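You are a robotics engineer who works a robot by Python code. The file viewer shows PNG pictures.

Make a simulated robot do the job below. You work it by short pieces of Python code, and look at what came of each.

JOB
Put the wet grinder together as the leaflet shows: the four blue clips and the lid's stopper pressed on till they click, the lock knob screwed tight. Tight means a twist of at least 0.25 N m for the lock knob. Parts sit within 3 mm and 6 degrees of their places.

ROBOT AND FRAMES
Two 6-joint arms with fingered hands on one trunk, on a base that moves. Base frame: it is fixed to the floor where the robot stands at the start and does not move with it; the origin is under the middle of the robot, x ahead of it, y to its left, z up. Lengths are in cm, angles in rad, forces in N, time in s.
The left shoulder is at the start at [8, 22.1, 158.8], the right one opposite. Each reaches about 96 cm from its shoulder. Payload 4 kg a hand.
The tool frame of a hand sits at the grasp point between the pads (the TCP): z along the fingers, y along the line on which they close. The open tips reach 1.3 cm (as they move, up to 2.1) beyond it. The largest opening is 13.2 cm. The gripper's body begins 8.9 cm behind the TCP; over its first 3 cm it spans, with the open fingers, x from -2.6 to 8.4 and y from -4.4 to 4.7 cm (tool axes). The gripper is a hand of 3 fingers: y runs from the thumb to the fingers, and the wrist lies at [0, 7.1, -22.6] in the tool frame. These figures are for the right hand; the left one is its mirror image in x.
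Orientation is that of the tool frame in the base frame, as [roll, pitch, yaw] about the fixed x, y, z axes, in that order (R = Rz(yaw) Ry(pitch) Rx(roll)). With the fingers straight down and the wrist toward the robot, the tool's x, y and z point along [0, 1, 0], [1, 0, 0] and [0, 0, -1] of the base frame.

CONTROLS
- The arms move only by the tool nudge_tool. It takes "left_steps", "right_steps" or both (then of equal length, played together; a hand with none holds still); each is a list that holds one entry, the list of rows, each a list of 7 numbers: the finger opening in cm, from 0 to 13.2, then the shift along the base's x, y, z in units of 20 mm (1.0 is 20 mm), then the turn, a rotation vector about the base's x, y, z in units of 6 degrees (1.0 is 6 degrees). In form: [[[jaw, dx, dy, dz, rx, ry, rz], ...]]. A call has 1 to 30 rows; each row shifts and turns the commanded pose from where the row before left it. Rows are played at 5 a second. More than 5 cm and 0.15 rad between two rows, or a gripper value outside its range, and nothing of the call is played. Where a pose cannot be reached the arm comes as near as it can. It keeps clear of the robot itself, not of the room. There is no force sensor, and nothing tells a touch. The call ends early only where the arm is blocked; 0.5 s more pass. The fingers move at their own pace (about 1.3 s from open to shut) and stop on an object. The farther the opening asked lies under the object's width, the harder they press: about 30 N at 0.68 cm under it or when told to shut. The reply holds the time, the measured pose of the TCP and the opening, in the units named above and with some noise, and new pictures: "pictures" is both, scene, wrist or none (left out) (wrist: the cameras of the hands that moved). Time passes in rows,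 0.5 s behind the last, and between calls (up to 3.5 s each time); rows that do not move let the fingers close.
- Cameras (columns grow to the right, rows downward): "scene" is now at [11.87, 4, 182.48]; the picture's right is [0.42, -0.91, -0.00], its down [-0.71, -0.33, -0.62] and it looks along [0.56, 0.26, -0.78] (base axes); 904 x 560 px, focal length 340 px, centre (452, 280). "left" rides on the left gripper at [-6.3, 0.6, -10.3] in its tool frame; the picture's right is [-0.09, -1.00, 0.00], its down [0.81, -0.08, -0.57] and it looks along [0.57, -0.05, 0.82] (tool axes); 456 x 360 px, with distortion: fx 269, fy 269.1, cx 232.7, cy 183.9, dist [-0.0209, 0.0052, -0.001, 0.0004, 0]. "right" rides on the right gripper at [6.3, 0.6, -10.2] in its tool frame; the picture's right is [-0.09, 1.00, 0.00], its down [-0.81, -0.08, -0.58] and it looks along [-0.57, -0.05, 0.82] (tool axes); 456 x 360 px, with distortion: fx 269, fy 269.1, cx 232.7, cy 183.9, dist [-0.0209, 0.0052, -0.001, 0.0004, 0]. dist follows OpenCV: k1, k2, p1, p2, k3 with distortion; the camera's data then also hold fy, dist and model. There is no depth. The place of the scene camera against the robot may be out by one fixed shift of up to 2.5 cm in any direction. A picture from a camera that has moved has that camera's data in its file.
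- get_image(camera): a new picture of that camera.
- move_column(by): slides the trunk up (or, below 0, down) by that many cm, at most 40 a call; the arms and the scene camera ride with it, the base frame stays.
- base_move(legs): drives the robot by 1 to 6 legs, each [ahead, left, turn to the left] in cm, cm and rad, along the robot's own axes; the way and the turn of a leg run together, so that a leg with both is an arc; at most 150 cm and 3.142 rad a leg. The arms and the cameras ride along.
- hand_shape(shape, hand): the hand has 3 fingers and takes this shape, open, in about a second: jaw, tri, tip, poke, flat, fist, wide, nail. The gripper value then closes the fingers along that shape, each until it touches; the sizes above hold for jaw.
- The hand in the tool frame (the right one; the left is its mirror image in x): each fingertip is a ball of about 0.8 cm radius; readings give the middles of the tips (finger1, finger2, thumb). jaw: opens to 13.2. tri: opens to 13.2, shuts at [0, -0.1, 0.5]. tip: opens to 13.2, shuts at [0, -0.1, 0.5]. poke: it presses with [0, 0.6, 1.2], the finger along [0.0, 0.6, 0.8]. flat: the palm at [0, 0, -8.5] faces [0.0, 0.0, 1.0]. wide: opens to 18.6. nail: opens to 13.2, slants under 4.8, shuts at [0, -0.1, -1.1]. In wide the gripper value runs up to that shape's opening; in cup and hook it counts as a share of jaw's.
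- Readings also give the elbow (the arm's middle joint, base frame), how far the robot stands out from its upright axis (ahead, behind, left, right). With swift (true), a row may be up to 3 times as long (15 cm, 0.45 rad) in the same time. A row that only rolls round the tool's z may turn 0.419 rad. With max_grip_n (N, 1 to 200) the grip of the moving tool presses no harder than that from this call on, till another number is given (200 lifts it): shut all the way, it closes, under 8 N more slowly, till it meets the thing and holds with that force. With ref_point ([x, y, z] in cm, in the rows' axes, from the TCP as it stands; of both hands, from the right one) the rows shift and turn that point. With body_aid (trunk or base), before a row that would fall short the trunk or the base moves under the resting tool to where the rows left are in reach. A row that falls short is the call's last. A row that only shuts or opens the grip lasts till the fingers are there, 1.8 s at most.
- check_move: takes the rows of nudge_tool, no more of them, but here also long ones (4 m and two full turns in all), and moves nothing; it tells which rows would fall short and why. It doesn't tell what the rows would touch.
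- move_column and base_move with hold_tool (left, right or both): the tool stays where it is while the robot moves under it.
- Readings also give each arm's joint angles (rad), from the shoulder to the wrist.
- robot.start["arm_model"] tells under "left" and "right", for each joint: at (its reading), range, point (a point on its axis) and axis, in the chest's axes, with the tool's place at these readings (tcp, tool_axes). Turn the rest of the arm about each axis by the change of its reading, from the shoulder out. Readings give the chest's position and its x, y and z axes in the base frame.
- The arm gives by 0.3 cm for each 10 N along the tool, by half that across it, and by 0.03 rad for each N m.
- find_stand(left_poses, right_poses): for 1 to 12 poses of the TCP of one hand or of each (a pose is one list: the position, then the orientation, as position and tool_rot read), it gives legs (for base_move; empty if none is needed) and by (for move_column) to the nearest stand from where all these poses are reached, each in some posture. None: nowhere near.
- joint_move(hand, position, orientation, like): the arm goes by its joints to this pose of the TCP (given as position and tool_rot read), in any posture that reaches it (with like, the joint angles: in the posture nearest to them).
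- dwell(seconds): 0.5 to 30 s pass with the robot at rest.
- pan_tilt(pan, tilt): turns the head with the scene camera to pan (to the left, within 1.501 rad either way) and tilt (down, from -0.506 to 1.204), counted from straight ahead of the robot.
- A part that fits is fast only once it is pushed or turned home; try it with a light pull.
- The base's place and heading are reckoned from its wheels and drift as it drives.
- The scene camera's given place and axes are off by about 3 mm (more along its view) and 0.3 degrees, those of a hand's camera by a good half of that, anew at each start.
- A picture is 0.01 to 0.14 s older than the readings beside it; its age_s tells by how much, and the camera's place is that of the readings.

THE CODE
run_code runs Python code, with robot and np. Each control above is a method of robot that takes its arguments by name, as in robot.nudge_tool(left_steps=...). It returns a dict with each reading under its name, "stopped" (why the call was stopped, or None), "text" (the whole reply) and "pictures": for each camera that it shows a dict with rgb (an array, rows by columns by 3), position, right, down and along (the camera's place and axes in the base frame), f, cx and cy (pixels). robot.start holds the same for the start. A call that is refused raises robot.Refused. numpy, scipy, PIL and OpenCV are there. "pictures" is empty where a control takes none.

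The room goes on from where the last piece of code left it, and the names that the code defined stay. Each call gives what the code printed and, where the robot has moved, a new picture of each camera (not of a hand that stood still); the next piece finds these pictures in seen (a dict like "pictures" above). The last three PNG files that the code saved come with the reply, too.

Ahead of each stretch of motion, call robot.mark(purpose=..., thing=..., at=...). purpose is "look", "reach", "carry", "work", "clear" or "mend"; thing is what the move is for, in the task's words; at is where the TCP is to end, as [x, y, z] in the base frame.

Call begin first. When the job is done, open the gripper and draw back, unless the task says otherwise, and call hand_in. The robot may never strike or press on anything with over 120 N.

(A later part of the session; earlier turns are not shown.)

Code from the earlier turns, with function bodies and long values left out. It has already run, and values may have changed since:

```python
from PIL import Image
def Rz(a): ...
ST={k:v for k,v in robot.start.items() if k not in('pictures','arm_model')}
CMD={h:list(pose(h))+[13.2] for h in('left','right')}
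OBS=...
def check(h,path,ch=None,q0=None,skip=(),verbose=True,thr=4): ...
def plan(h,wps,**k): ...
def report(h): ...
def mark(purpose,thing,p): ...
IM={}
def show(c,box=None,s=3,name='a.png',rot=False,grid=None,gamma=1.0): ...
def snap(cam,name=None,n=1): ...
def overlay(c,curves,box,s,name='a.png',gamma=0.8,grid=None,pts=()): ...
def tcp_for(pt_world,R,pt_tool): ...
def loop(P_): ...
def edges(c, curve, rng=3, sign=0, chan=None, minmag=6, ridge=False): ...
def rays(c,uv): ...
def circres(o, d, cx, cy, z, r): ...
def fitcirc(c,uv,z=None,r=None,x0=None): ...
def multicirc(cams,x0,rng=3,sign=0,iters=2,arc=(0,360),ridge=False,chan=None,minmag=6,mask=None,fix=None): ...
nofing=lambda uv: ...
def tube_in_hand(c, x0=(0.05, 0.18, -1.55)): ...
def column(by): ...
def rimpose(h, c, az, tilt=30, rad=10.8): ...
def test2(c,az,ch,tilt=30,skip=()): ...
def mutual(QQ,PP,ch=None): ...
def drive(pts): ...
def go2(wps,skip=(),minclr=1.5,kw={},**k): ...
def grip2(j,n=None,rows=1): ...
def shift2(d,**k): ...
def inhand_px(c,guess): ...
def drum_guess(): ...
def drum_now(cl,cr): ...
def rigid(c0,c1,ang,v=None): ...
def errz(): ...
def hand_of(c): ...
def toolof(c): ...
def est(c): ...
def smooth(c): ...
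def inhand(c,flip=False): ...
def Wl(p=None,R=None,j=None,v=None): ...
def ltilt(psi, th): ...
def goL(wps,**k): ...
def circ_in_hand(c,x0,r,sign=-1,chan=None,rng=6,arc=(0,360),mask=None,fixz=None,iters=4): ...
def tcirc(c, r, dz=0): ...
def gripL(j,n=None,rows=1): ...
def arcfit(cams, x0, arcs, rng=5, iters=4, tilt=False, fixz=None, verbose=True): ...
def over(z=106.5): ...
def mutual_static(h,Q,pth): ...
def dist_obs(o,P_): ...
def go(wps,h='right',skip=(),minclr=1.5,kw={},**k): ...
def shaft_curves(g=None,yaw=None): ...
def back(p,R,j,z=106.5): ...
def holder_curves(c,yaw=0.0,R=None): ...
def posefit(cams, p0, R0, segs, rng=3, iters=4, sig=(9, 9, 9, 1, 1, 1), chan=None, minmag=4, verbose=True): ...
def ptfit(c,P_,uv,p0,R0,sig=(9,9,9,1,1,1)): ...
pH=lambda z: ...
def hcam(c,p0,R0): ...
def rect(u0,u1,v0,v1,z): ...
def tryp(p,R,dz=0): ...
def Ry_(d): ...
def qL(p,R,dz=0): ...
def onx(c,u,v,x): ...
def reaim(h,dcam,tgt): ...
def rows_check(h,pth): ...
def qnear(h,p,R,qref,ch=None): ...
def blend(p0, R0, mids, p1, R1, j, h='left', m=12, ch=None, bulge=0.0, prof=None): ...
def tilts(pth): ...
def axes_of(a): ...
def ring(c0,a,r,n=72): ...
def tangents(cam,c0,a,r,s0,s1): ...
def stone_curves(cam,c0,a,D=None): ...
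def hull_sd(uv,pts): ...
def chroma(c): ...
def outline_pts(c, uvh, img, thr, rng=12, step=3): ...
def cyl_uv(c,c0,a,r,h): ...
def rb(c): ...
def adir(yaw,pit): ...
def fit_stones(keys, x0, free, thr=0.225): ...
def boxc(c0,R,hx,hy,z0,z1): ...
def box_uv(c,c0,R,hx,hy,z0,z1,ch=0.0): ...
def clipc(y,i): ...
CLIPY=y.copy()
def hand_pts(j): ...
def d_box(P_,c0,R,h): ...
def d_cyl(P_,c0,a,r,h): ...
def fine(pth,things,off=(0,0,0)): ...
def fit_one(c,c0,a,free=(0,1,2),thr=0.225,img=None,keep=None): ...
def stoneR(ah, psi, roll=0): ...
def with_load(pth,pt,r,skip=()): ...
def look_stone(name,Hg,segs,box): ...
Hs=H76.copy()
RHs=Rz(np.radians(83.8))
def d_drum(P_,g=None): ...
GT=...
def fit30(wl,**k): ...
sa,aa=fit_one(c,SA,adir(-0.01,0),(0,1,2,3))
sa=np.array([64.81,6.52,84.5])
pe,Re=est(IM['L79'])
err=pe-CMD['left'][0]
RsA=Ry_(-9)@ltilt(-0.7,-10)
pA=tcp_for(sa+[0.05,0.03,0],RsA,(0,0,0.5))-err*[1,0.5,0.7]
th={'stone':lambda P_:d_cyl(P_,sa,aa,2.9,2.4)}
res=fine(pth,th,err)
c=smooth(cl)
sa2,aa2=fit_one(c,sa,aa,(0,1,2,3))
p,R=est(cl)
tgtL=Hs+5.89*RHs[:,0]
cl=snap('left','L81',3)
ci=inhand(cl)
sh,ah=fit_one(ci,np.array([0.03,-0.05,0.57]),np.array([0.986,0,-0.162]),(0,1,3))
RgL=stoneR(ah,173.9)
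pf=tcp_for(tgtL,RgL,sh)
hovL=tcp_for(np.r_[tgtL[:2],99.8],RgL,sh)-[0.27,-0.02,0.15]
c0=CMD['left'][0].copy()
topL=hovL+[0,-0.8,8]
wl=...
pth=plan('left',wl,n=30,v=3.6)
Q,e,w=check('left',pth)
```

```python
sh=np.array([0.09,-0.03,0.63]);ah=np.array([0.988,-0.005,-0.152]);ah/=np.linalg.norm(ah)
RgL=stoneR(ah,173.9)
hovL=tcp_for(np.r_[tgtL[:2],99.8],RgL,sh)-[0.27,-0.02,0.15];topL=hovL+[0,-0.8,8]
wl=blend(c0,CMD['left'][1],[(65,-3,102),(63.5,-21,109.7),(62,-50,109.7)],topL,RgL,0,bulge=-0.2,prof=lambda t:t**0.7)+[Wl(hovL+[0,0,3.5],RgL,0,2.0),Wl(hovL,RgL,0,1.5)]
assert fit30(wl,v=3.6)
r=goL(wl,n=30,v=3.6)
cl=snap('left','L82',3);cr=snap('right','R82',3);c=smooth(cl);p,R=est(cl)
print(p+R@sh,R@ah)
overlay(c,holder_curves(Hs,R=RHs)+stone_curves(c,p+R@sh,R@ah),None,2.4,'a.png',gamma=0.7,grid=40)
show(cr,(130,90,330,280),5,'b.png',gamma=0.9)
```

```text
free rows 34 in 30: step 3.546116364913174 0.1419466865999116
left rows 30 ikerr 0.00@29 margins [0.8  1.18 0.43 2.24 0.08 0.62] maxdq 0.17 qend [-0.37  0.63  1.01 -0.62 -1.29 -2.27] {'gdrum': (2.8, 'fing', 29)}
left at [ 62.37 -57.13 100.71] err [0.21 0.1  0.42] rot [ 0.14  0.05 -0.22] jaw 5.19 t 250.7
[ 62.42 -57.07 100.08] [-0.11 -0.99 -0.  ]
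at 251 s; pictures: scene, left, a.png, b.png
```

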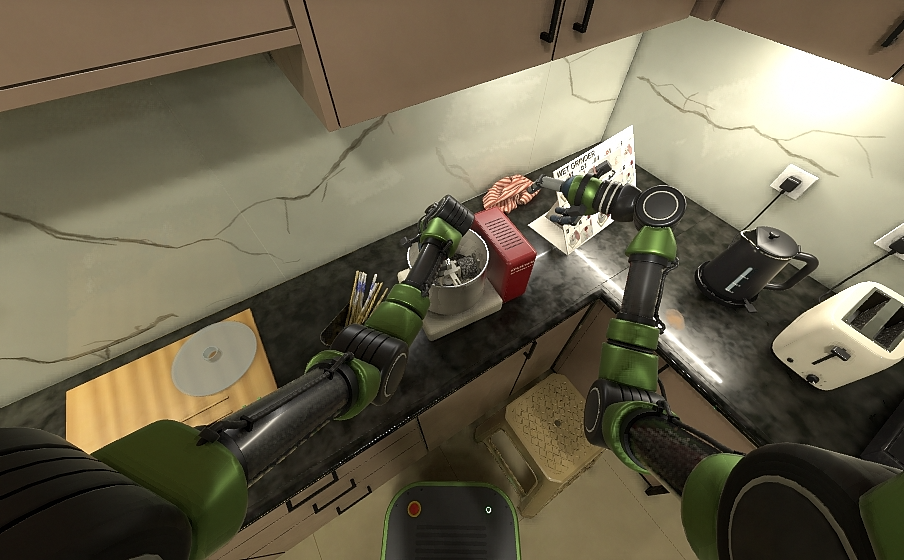

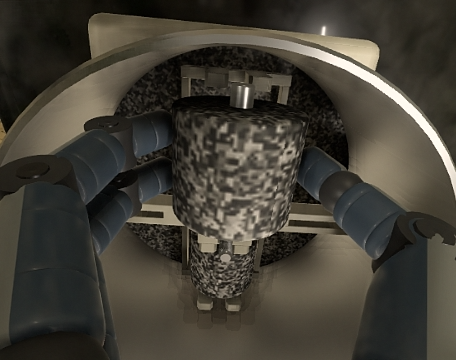

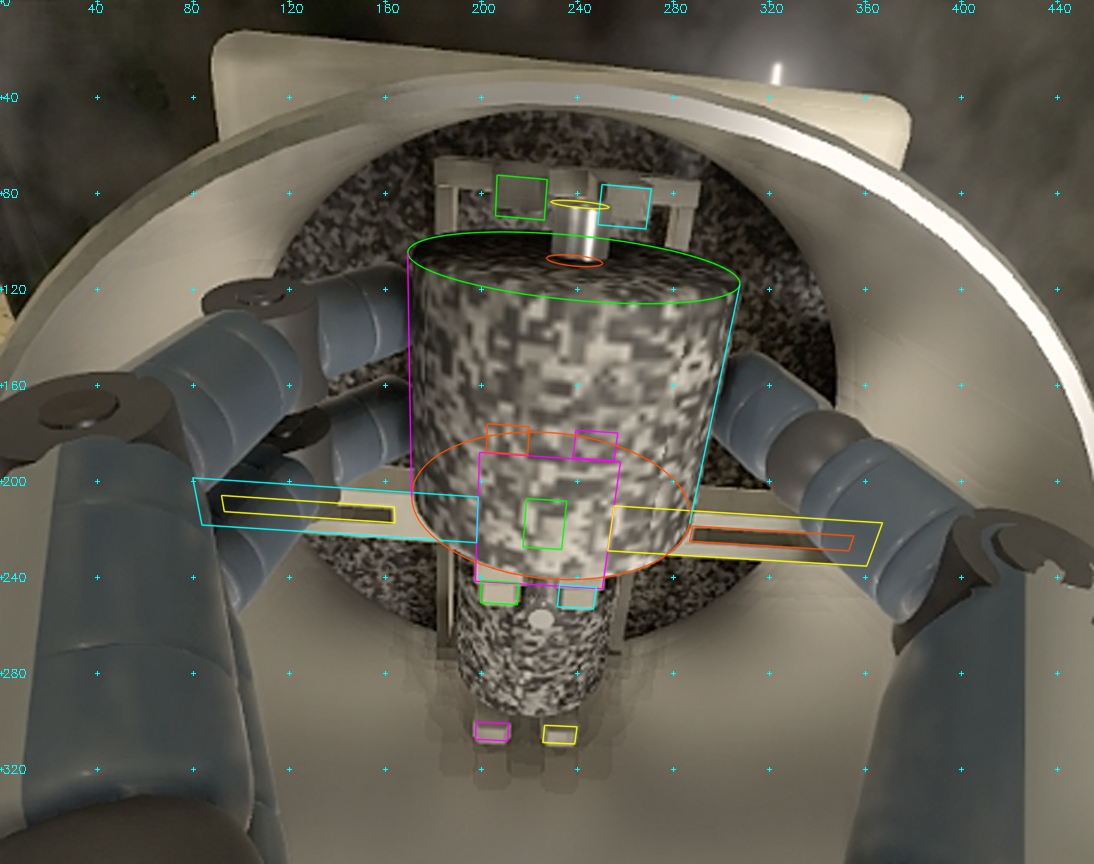

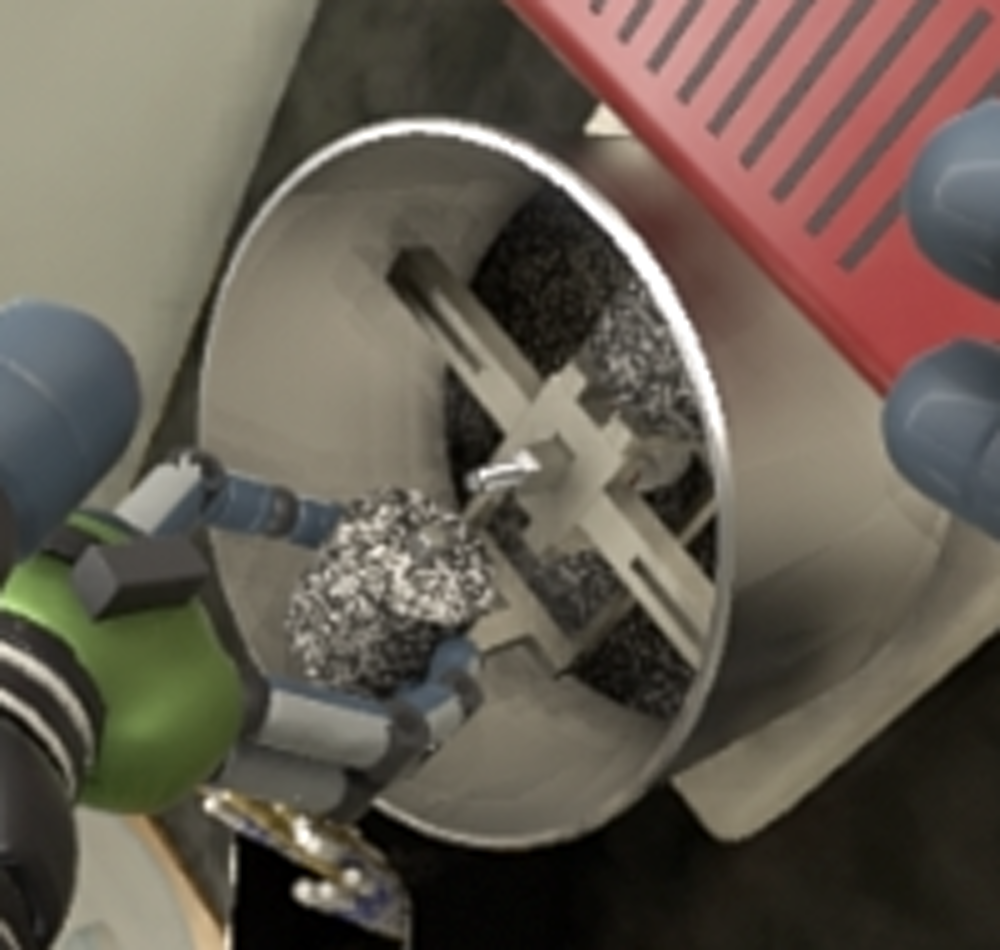

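```python
print(RHs.T@(p+R@sh-Hs))
d=RHs@np.array([-0.14,-0.06,0]);c0=CMD['left'][0].copy()
r=goL([Wl(c0+d+[0,0,-0.6],None,None,0.5),Wl(c0+d+[0,0,-3.3],None,None,0.9)],skip=('gdrum','shaft'))
cl=snap('left','L83',3);c=smooth(cl);p,R=est(cl)
overlay(c,holder_curves(Hs,R=RHs)+stone_curves(c,p+R@sh,R@ah),(130,40,350,280),4,'a.png',gamma=0.7)
show(c,(180,55,300,135),8,'b.png',gamma=0.6,grid=10)
print(RHs.T@(p+R@sh-Hs),RHs.T@R@ah)
```

```text
[6.06 0.07 4.29]
left rows 7 ikerr 0.00@1 margins [1.5  1.52 0.87 2.22 0.72 0.72] maxdq 0.03 qend [-0.37  0.64  0.9  -0.64 -1.21 -2.21] {}
left at [ 62.41 -57.32  97.17] err [0.2  0.05 0.18] rot [ 0.14  0.05 -0.22] jaw 5.19 t 252.5
[ 5.92 -0.    0.74] [-1.  0. -0.]
at 252 s; pictures: scene, left, a.png, b.png
```

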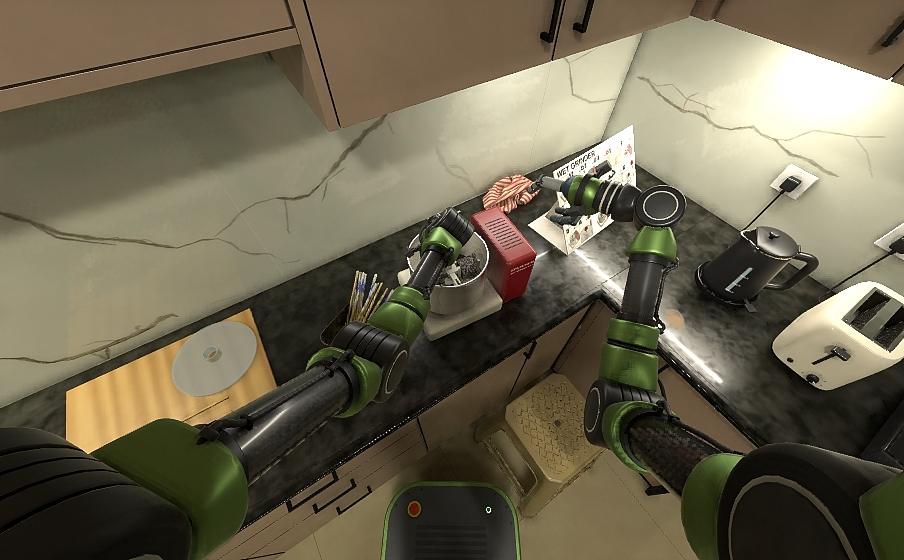

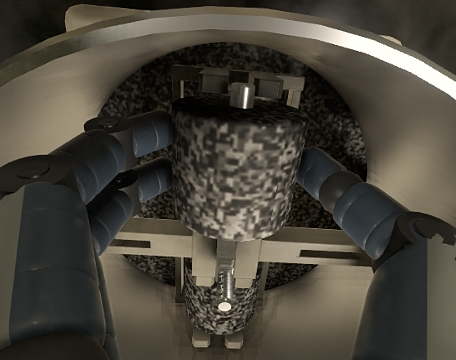

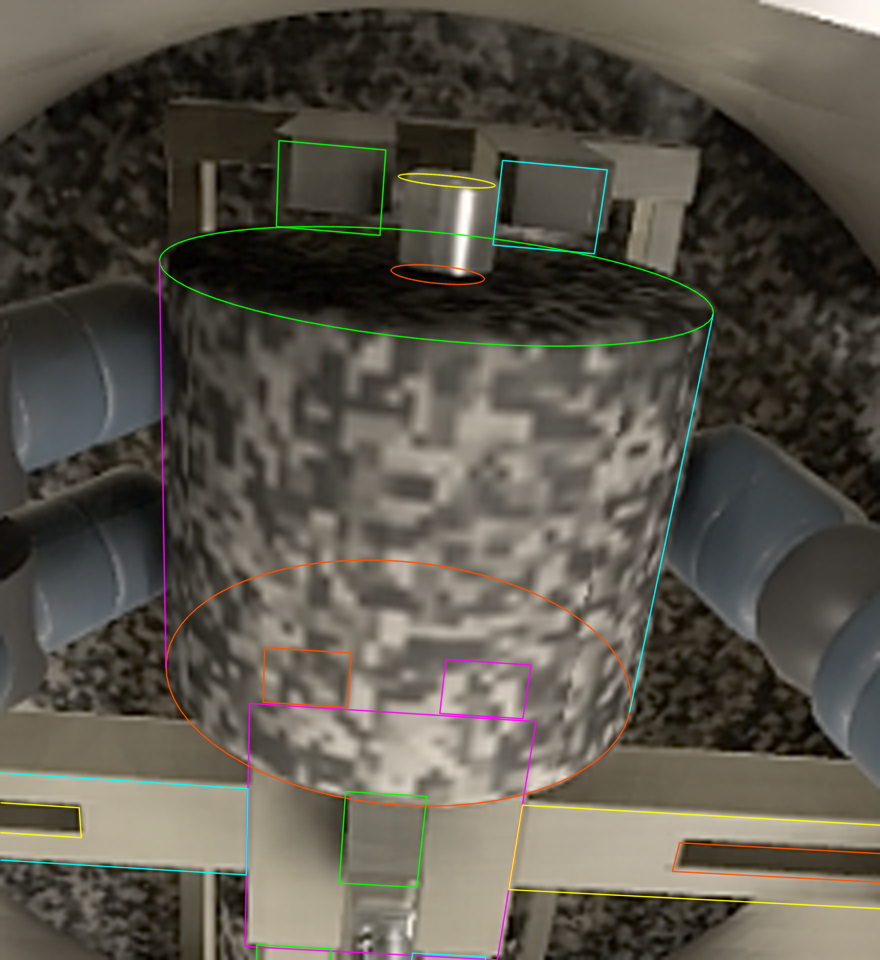

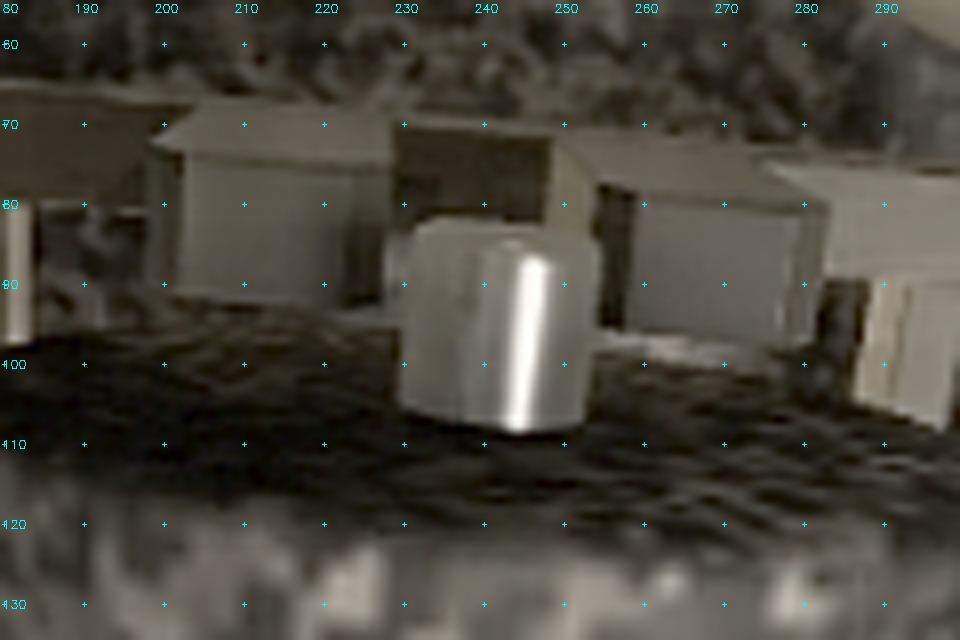

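```python
c0=CMD['left'][0].copy()
r=goL([Wl(c0+[0,0,-3.0],None,None,0.55),Wl(c0+[0,0,-3.8],None,None,0.3)],skip=('gdrum','shaft'))
cl=snap('left','L84',3);c=smooth(cl);p,R=est(cl);cr=snap('right','R84',3)
overlay(c,holder_curves(Hs,R=RHs)+stone_curves(c,p+R@sh,R@ah),(130,40,350,330),3.6,'a.png',gamma=0.7)
print(RHs.T@(p+R@sh-Hs),RHs.T@R@ah,p-CMD['left'][0])
```

```text
left rows 11 ikerr 0.00@9 margins [1.5  1.48 0.69 2.18 0.8  0.79] maxdq 0.03 qend [-0.37  0.68  0.72 -0.68 -1.1  -2.12] {'cup': (3.7, 'cam', 10)}
left at [ 62.5  -57.4   93.43] err [ 0.29 -0.02  0.24] rot [ 0.14  0.05 -0.22] jaw 5.21 t 254.9
[ 5.87 -0.12 -3.03] [-1.  0. -0.] [0.34 0.1  0.21]
at 255 s; pictures: scene, left, a.png
```

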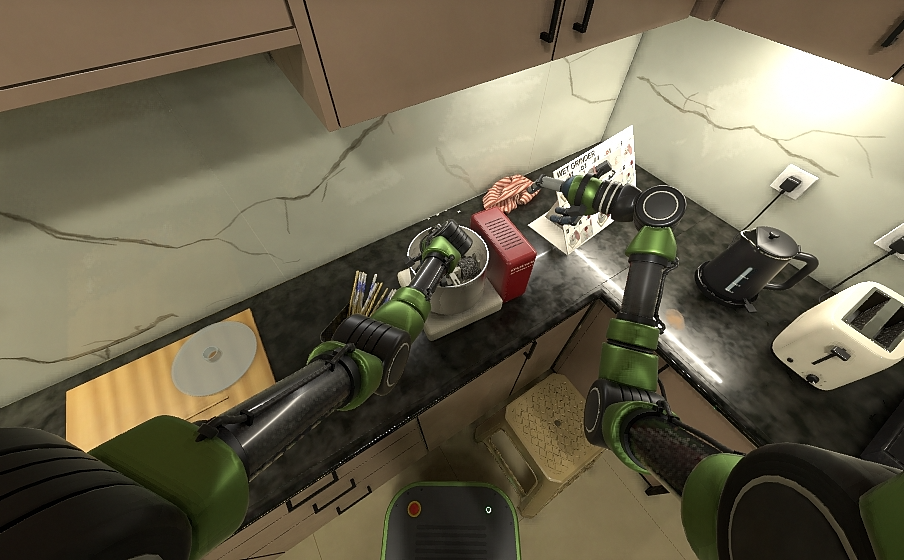

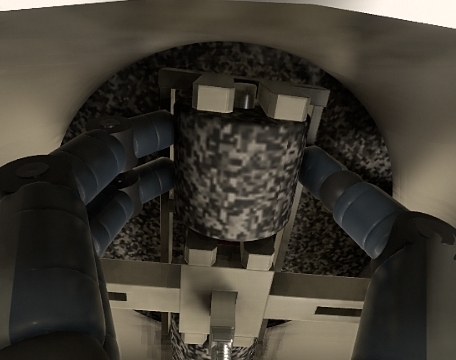

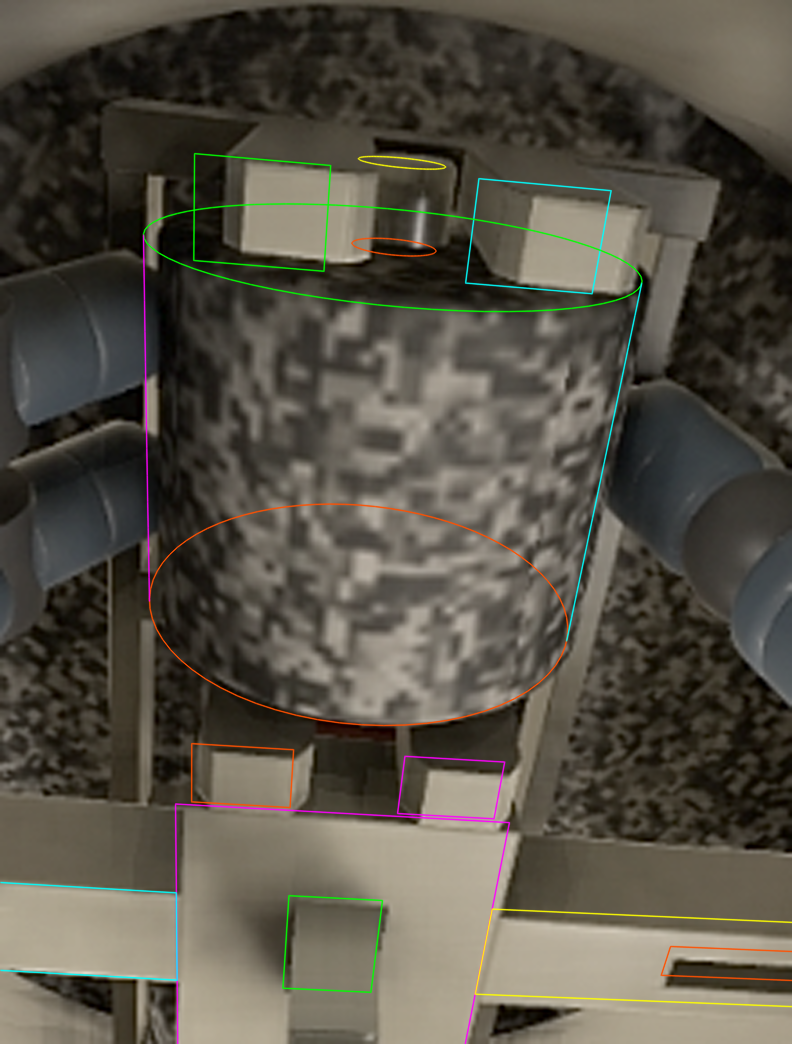

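```python
mark('clear','second roller stone',CMD['left'][0]+[0,-1,6])
gripL(7.0)
cl=snap('left','L85',3);c=smooth(cl);p,R=est(cl)
overlay(c,holder_curves(Hs,R=RHs)+[rect(-9.45,9.45,-3.8,3.8,-3.8)@RHs.T+Hs],(100,40,380,340),3.4,'a.png',gamma=0.7,grid=20)
for k in ['R2','R3','R4','R5','L2','L3']:
    print(k,IM[k]['position'],IM[k]['along'])
```

```text
grip 6.94 [[-1.15, 4.37, 0.49], [1.19, 4.18, 0.53], [0.0, -4.32, 0.39]] None t 256.1
R2 [ 24.83 -88.24 123.93] [ 0.76 -0.26 -0.6 ]
R3 [ 24.84 -88.16 103.87] [ 0.76 -0.26 -0.6 ]
R4 [  45.83 -113.99  108.48] [ 0.73 -0.29 -0.61]
R5 [  45.91 -114.06  120.52] [ 0.73 -0.29 -0.61]
L2 [ 38.94  11.76 130.33] [ 0.57  0.05 -0.82]
L3 [ 38.89  11.76 110.52] [ 0.57  0.05 -0.82]
at 256 s; pictures: scene, left, a.png
```

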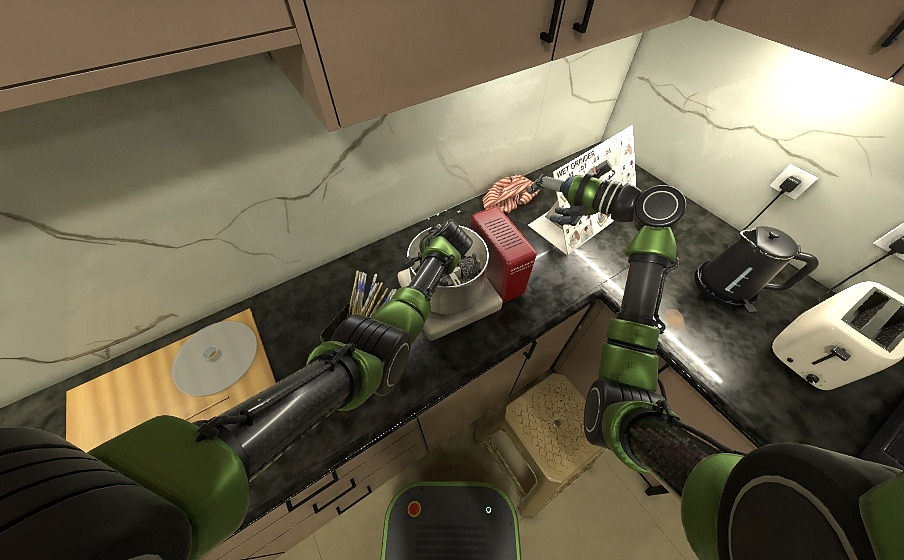

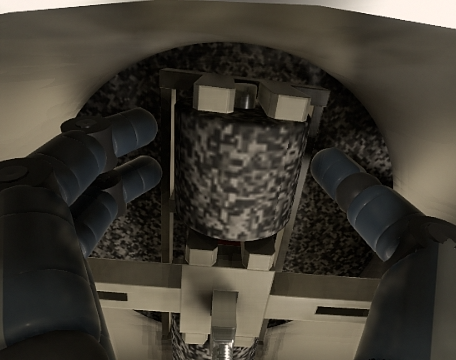

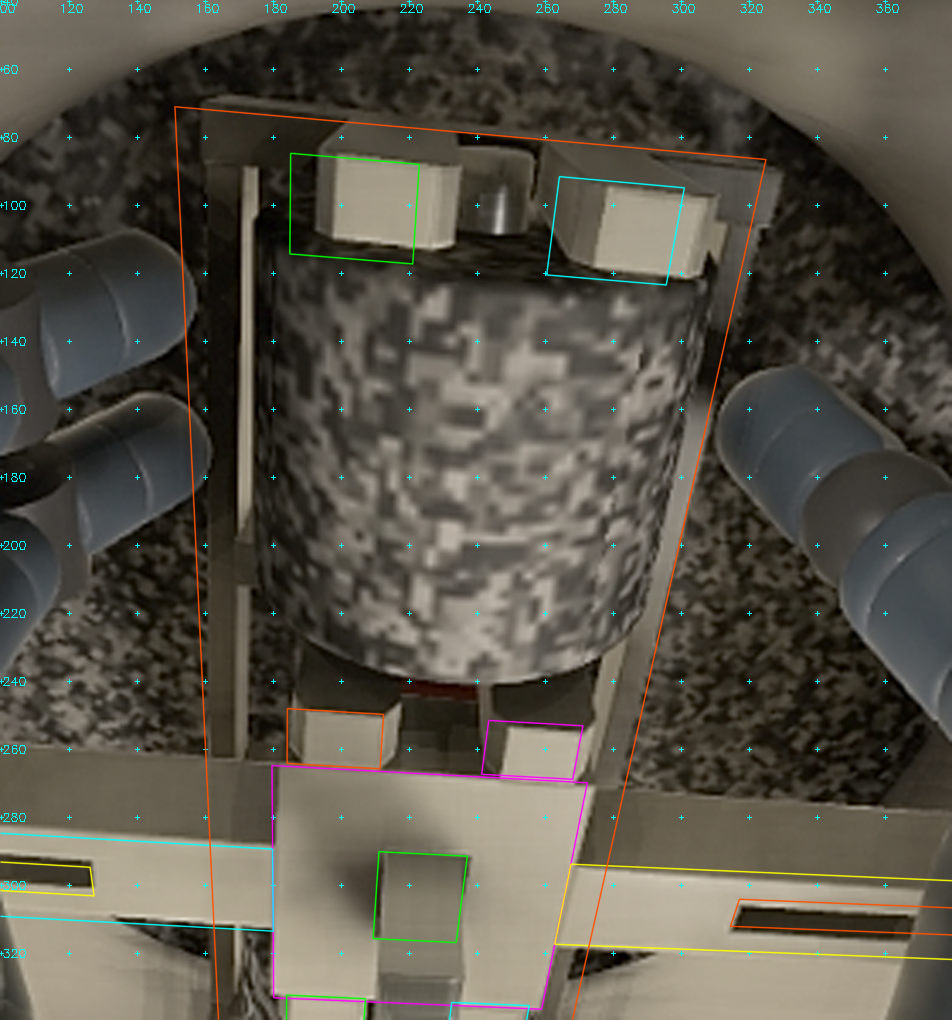

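```python
show(IM['R4'],None,2.6,'a.png',gamma=1.0,grid=40);show(IM['R5'],None,2.6,'b.png',gamma=1.0,grid=40)
```

```text
at 256 s; pictures: a.png, b.png
```

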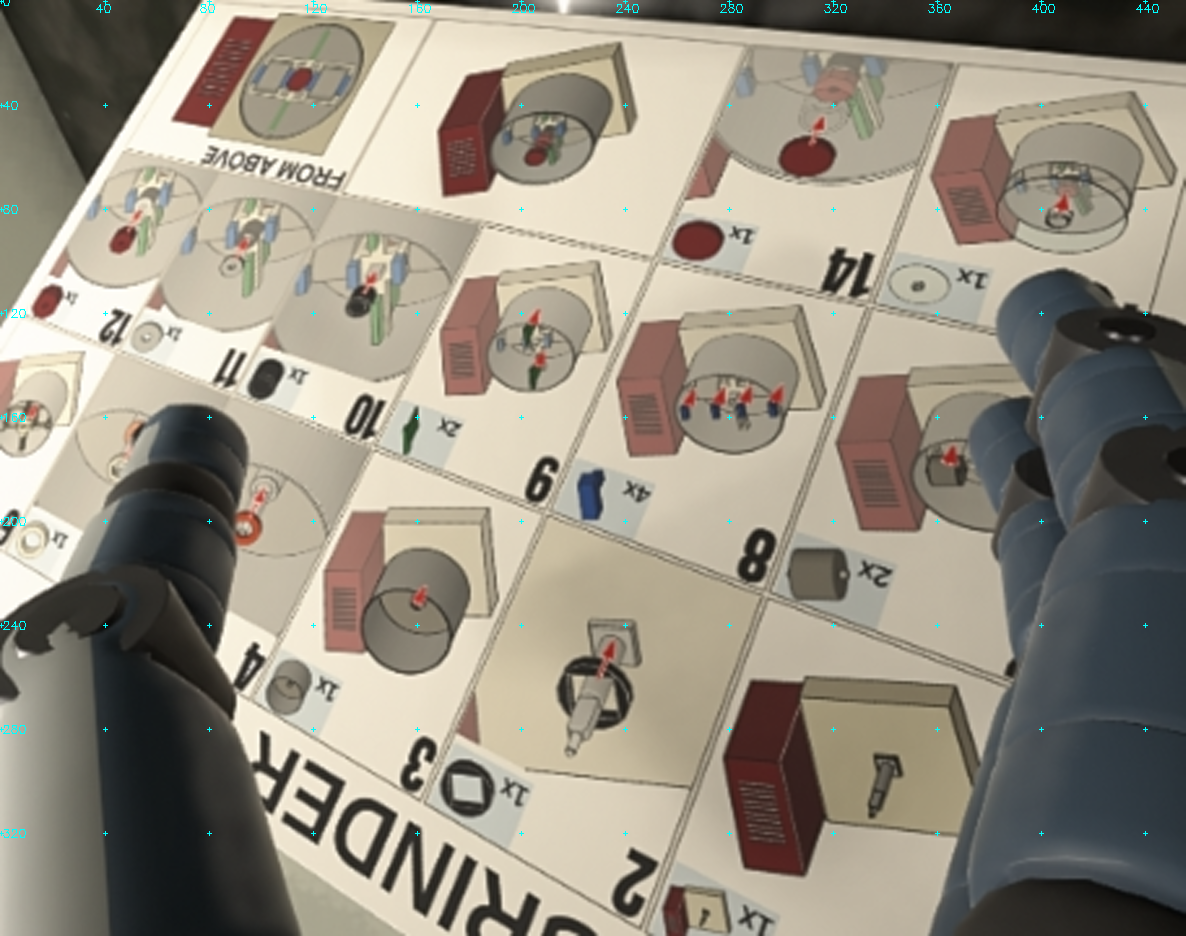

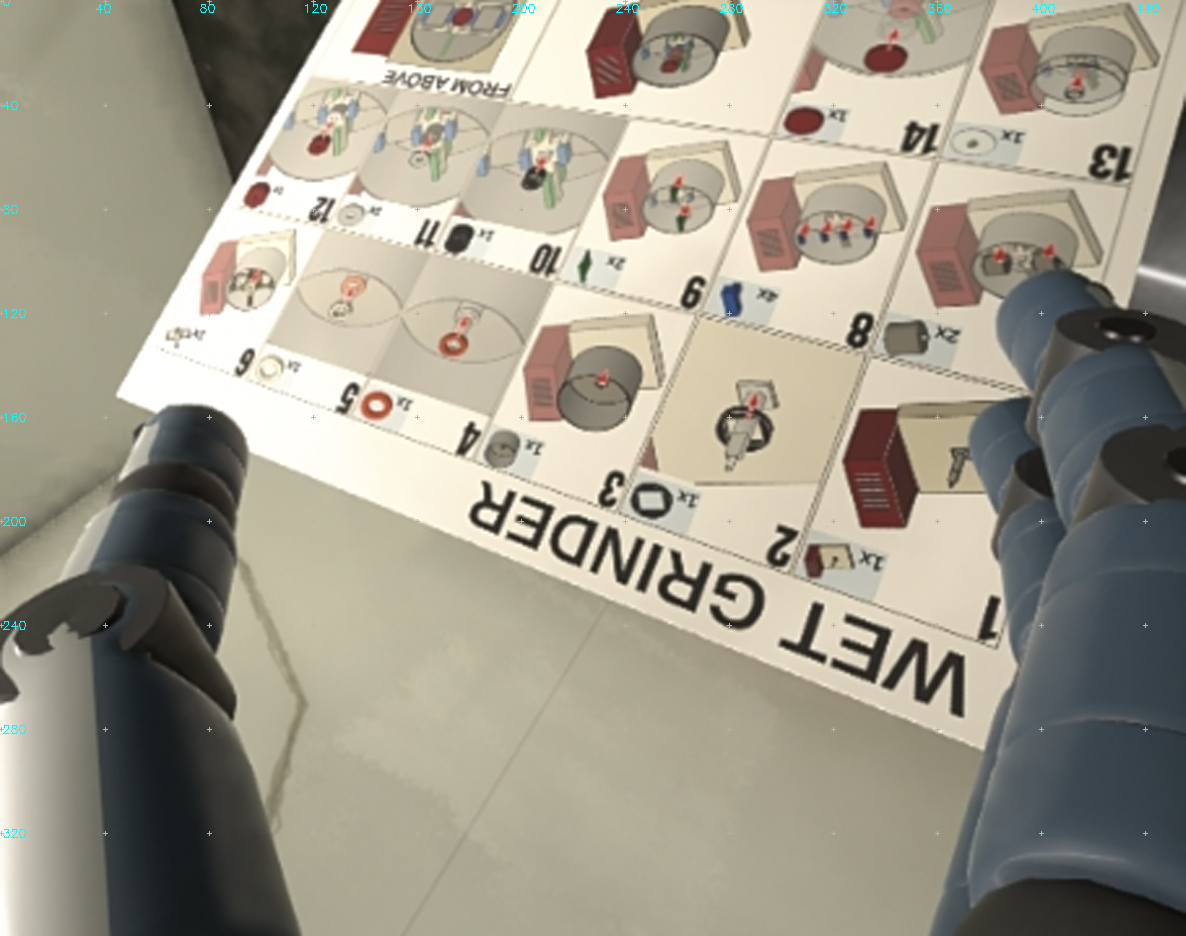

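```python
a=show(IM['R4'],(205,135,315,210),10,None,rot=True,gamma=0.7);Image.fromarray(np.ascontiguousarray(a)).save('a.png')
b=show(IM['R4'],(20,55,200,185),7,None,rot=True,gamma=1.2);Image.fromarray(np.ascontiguousarray(b)).save('b.png')
b=show(IM['R4'],(60,0,160,70),11,None,rot=True,gamma=1.2);Image.fromarray(np.ascontiguousarray(b)).save('c.png')
```

```text
at 256 s; pictures: a.png, b.png, c.png
```

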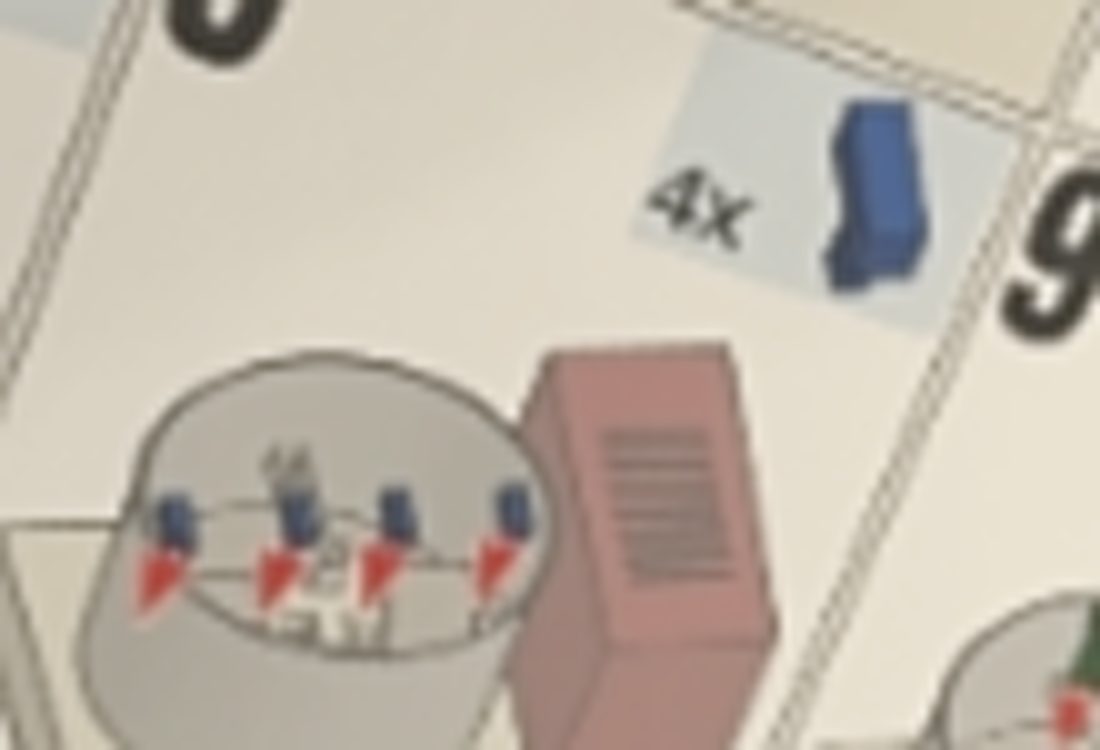

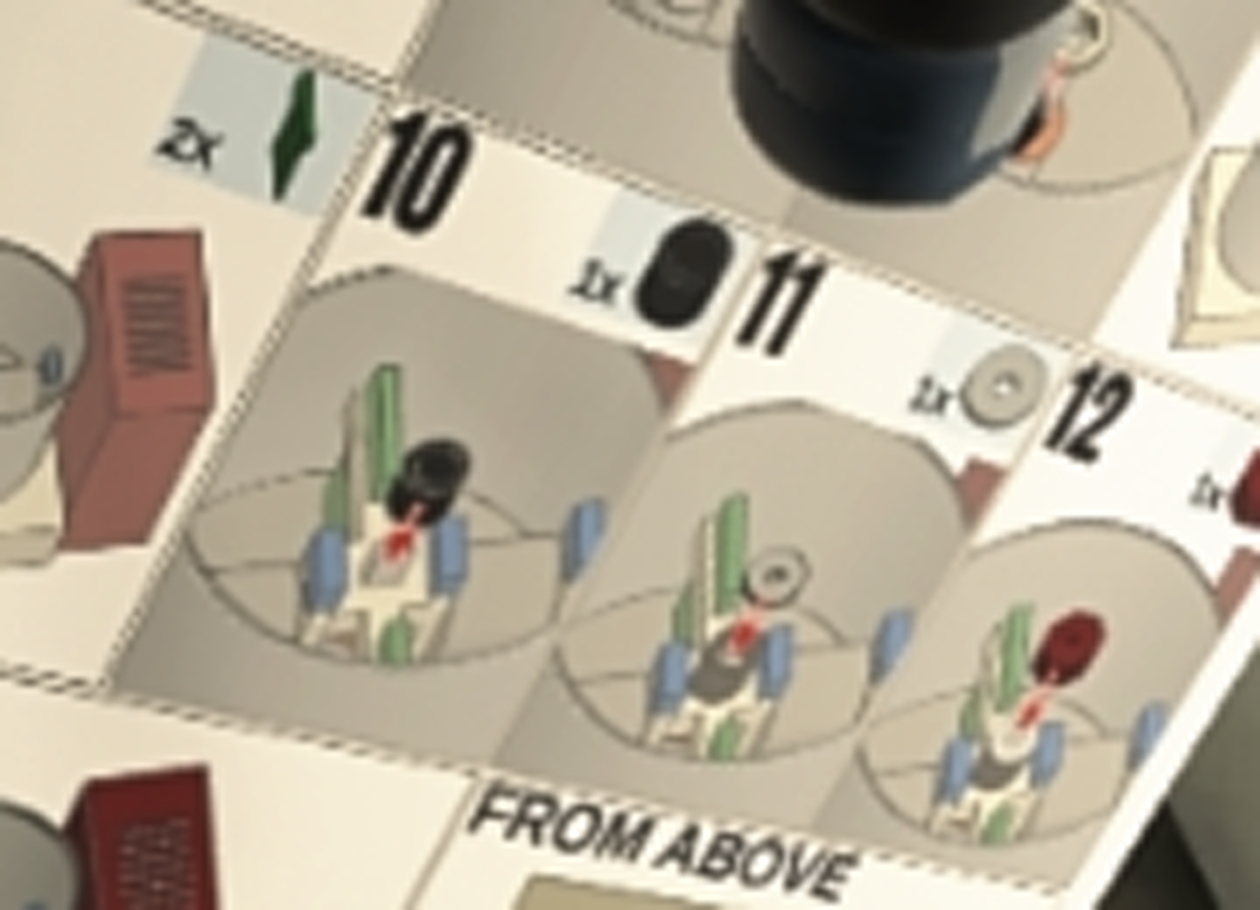

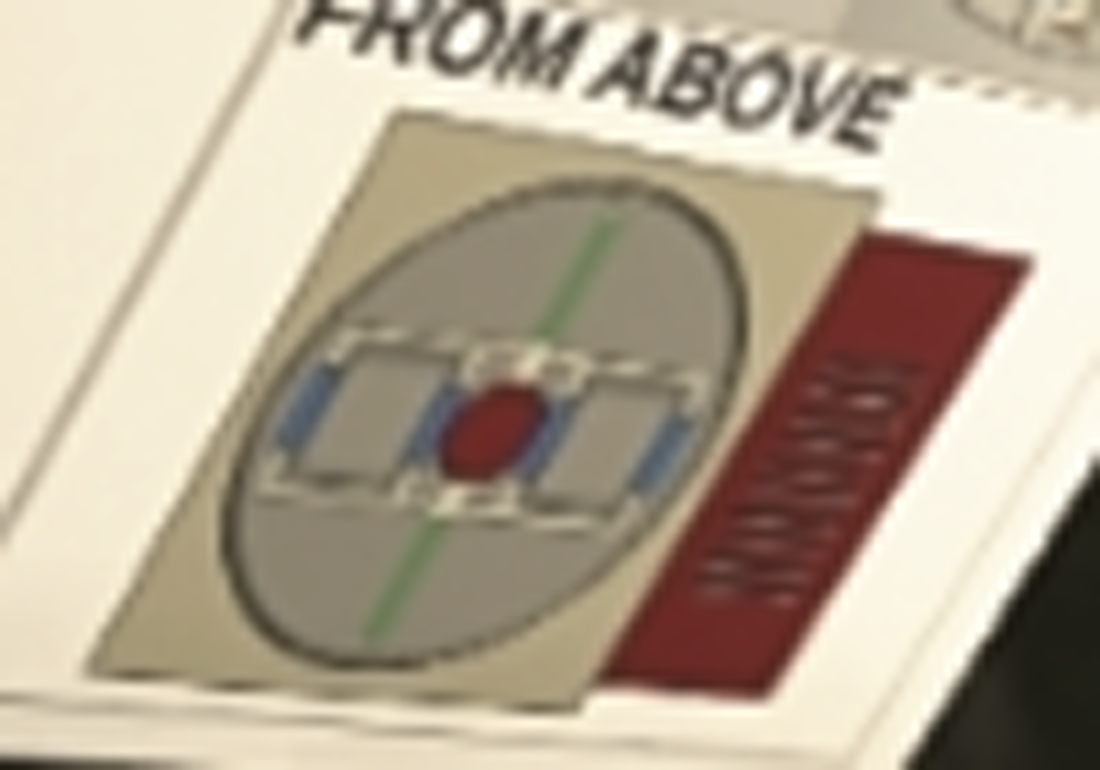

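```python
print(ST['trunk travel left (down, up)'])
def s_(l): return [(t[0][2],t[0][4],t[0][5]) for t in l]
for dz in (0,3,6.7):
    print('dz',dz)
    for i in range(4):
        p=clipc(CLIPY,i)+[-0.1,0,0.05]
        print('  clip',i,[(psi,th,ro,s_(tryp(p,Ry_(ro)@ltilt(psi,th),dz))) for psi,th,ro in((14,-5,0),(-16,5,0),(14,-5,-7),(-16,5,-7))])
    for nm,u,psi,th in(('Ri',-2.68,188,0),('Li',2.68,158,0),('Lo',9.1,184,-20),('Ro',-9.1,162,20)):
        print('  ',nm,s_(tryp(Hs+u*RHs[:,0]+[0,0,1.3],ltilt(psi,th),dz)))
for i in range(4):
    p=clipc(CLIPY,i)+[-0.1,0,0.05]
    print('  clip',i,[(psi,tryp(p,ltilt(psi,0),0)) for psi in(194,164)])
```

```text
[-77.2, 6.8]
dz 0
  clip 0 [(14, -5, 0, []), (-16, 5, 0, [(1.23, -1.98, -0.59)]), (14, -5, -7, []), (-16, 5, -7, [(1.36, -1.9, -0.57)])]
  clip 1 [(14, -5, 0, []), (-16, 5, 0, [(1.18, -1.94, -0.66)]), (14, -5, -7, []), (-16, 5, -7, [(1.31, -1.86, -0.65)])]
  clip 2 [(14, -5, 0, []), (-16, 5, 0, [(1.12, -1.88, -0.72)]), (14, -5, -7, [(1.08, -1.98, -0.41)]), (-16, 5, -7, [(1.25, -1.81, -0.72)])]
  clip 3 [(14, -5, 0, [(0.79, -1.96, -0.42)]), (-16, 5, 0, [(1.04, -1.83, -0.77)]), (14, -5, -7, [(0.96, -1.93, -0.47)]), (-16, 5, -7, [(1.18, -1.76, -0.77)])]
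   Ri []
   Li [(1.0, -1.01, -2.48)]
   Lo [(0.59, -1.34, -2.06)]
   Ro [(0.53, -0.63, -2.18)]
dz 3
  clip 0 [(14, -5, 0, [(0.97, -1.99, -0.22)]), (-16, 5, 0, [(1.1, -1.89, -0.54)]), (14, -5, -7, [(1.12, -1.94, -0.26)]), (-16, 5, -7, [(1.24, -1.82, -0.53)])]
  clip 1 [(14, -5, 0, [(0.88, -1.95, -0.29)]), (-16, 5, 0, [(1.05, -1.84, -0.61)]), (14, -5, -7, [(1.04, -1.91, -0.33)]), (-16, 5, -7, [(1.19, -1.77, -0.61)])]
  clip 2 [(14, -5, 0, [(0.75, -1.9, -0.35)]), (-16, 5, 0, [(0.98, -1.79, -0.66)]), (14, -5, -7, [(0.94, -1.87, -0.4)]), (-16, 5, -7, [(1.12, -1.72, -0.67)])]
  clip 3 [(14, -5, 0, [(0.54, -1.8, -0.39)]), (-16, 5, 0, [(0.88, -1.73, -0.71)]), (14, -5, -7, [(0.8, -1.81, -0.45)]), (-16, 5, -7, [(1.04, -1.67, -0.72)])]
   Ri []
   Li [(0.88, -0.92, -2.43)]
   Lo []
   Ro []
dz 6.7
  clip 0 [(14, -5, 0, [(0.74, -1.83, -0.21)]), (-16, 5, 0, [(0.91, -1.76, -0.48)]), (14, -5, -7, [(0.93, -1.8, -0.25)]), (-16, 5, -7, [(1.07, -1.7, -0.48)])]
  clip 1 [(14, -5, 0, [(0.6, -1.77, -0.27)]), (-16, 5, 0, [(0.84, -1.71, -0.54)]), (14, -5, -7, [(0.83, -1.76, -0.32)]), (-16, 5, -7, [(1.01, -1.65, -0.55)])]
  clip 2 [(14, -5, 0, [(0.21, -1.58, -0.3)]), (-16, 5, 0, [(0.74, -1.65, -0.58)]), (14, -5, -7, [(0.69, -1.7, -0.38)]), (-16, 5, -7, [(0.93, -1.6, -0.61)])]
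  clip 3 [(14, -5, 0, []), (-16, 5, 0, [(0.6, -1.57, -0.61)]), (14, -5, -7, [(0.44, -1.59, -0.42)]), (-16, 5, -7, [(0.83, -1.54, -0.66)])]
   Ri []
   Li [(0.69, -0.78, -2.34)]
   Lo []
   Ro []
  clip 0 [(194, [([1.04, -0.13, 1.61, 0.18, -0.8, 2.86], 0.14, 5)]), (164, [([1.14, -0.08, 1.56, 0.58, -1.04, 2.14], 0.73, 0)])]
  clip 1 [(194, [([1.14, -0.08, 1.56, 0.26, -0.82, 2.73], 0.27, 5)]), (164, [([1.22, -0.02, 1.5, 0.61, -1.09, 2.05], 0.64, 0)])]
  clip 2 [(194, [([1.23, -0.02, 1.5, 0.33, -0.85, 2.61], 0.39, 5)]), (164, [([1.3, 0.04, 1.43, 0.64, -1.13, 1.98], 0.57, 0)])]
  clip 3 [(194, [([1.31, 0.05, 1.42, 0.39, -0.87, 2.51], 0.49, 5)]), (164, [([1.37, 0.12, 1.34, 0.66, -1.16, 1.91], 0.5, 0)])]
at 256 s; pictures: none, as the robot has not moved
```

```python
column(2.5);report('left')
cl=snap('left','L86',3);c=smooth(cl)
segsA=[((2.25,1.98,0),(0.9,1.98,0),0),((2.25,-1.98,0),(0.9,-1.98,0),0),((2.25,-1.98,0),(2.25,1.98,0),0),((-0.8,-2.5,0),(-0.8,-6,0),0),((-0.8,2.5,0),(-0.8,6,0),0),((-0.275,-4.6,0),(-0.275,-6.5,0),0),((-0.275,4.6,0),(-0.275,6.2,0),0),((9.5,0.85,0),(9.5,1.6,0),0),((9.5,-0.85,0),(9.5,-1.6,0),0),((-2.25,1.98,0),(-0.9,1.98,0),0),((-2.25,-1.98,0),(-0.9,-1.98,0),0)]
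H86,R86=posefit([c],Hs,Rz(np.radians(82.2)),segsA,rng=2.5,sig=(9,9,0.2,0.01,0.01,1))
def prongs(H,R):
    return [rect(s*a,s*b,t*0.57,t*1.82,-0.1)@R.T+H for s in(1,-1) for t in(1,-1) for a,b in((2.25,3.12),(8.7,9.5))]
overlay(c,holder_curves(H86,R=R86)[:4]+holder_curves(H86,R=R86)[8:10]+prongs(H86,R86),(100,40,380,360),3.2,'a.png',gamma=0.7,grid=20)
print(np.degrees(np.arctan2(R86[1,0],R86[0,0])))
```

```text
column None 2.5600000000000023 [-79.7, 4.3]
left at [ 62.58 -57.27  95.9 ] err [0.37 0.1  0.21] rot [ 0.14  0.05 -0.22] jaw 7.01 t 257.0
posefit [ 61.9  -63.18  95.78] turn [-0.24 -0.02  0.03] n 138 med 0.17
82.23265504686765
at 257 s; pictures: scene, right, left, a.png
```

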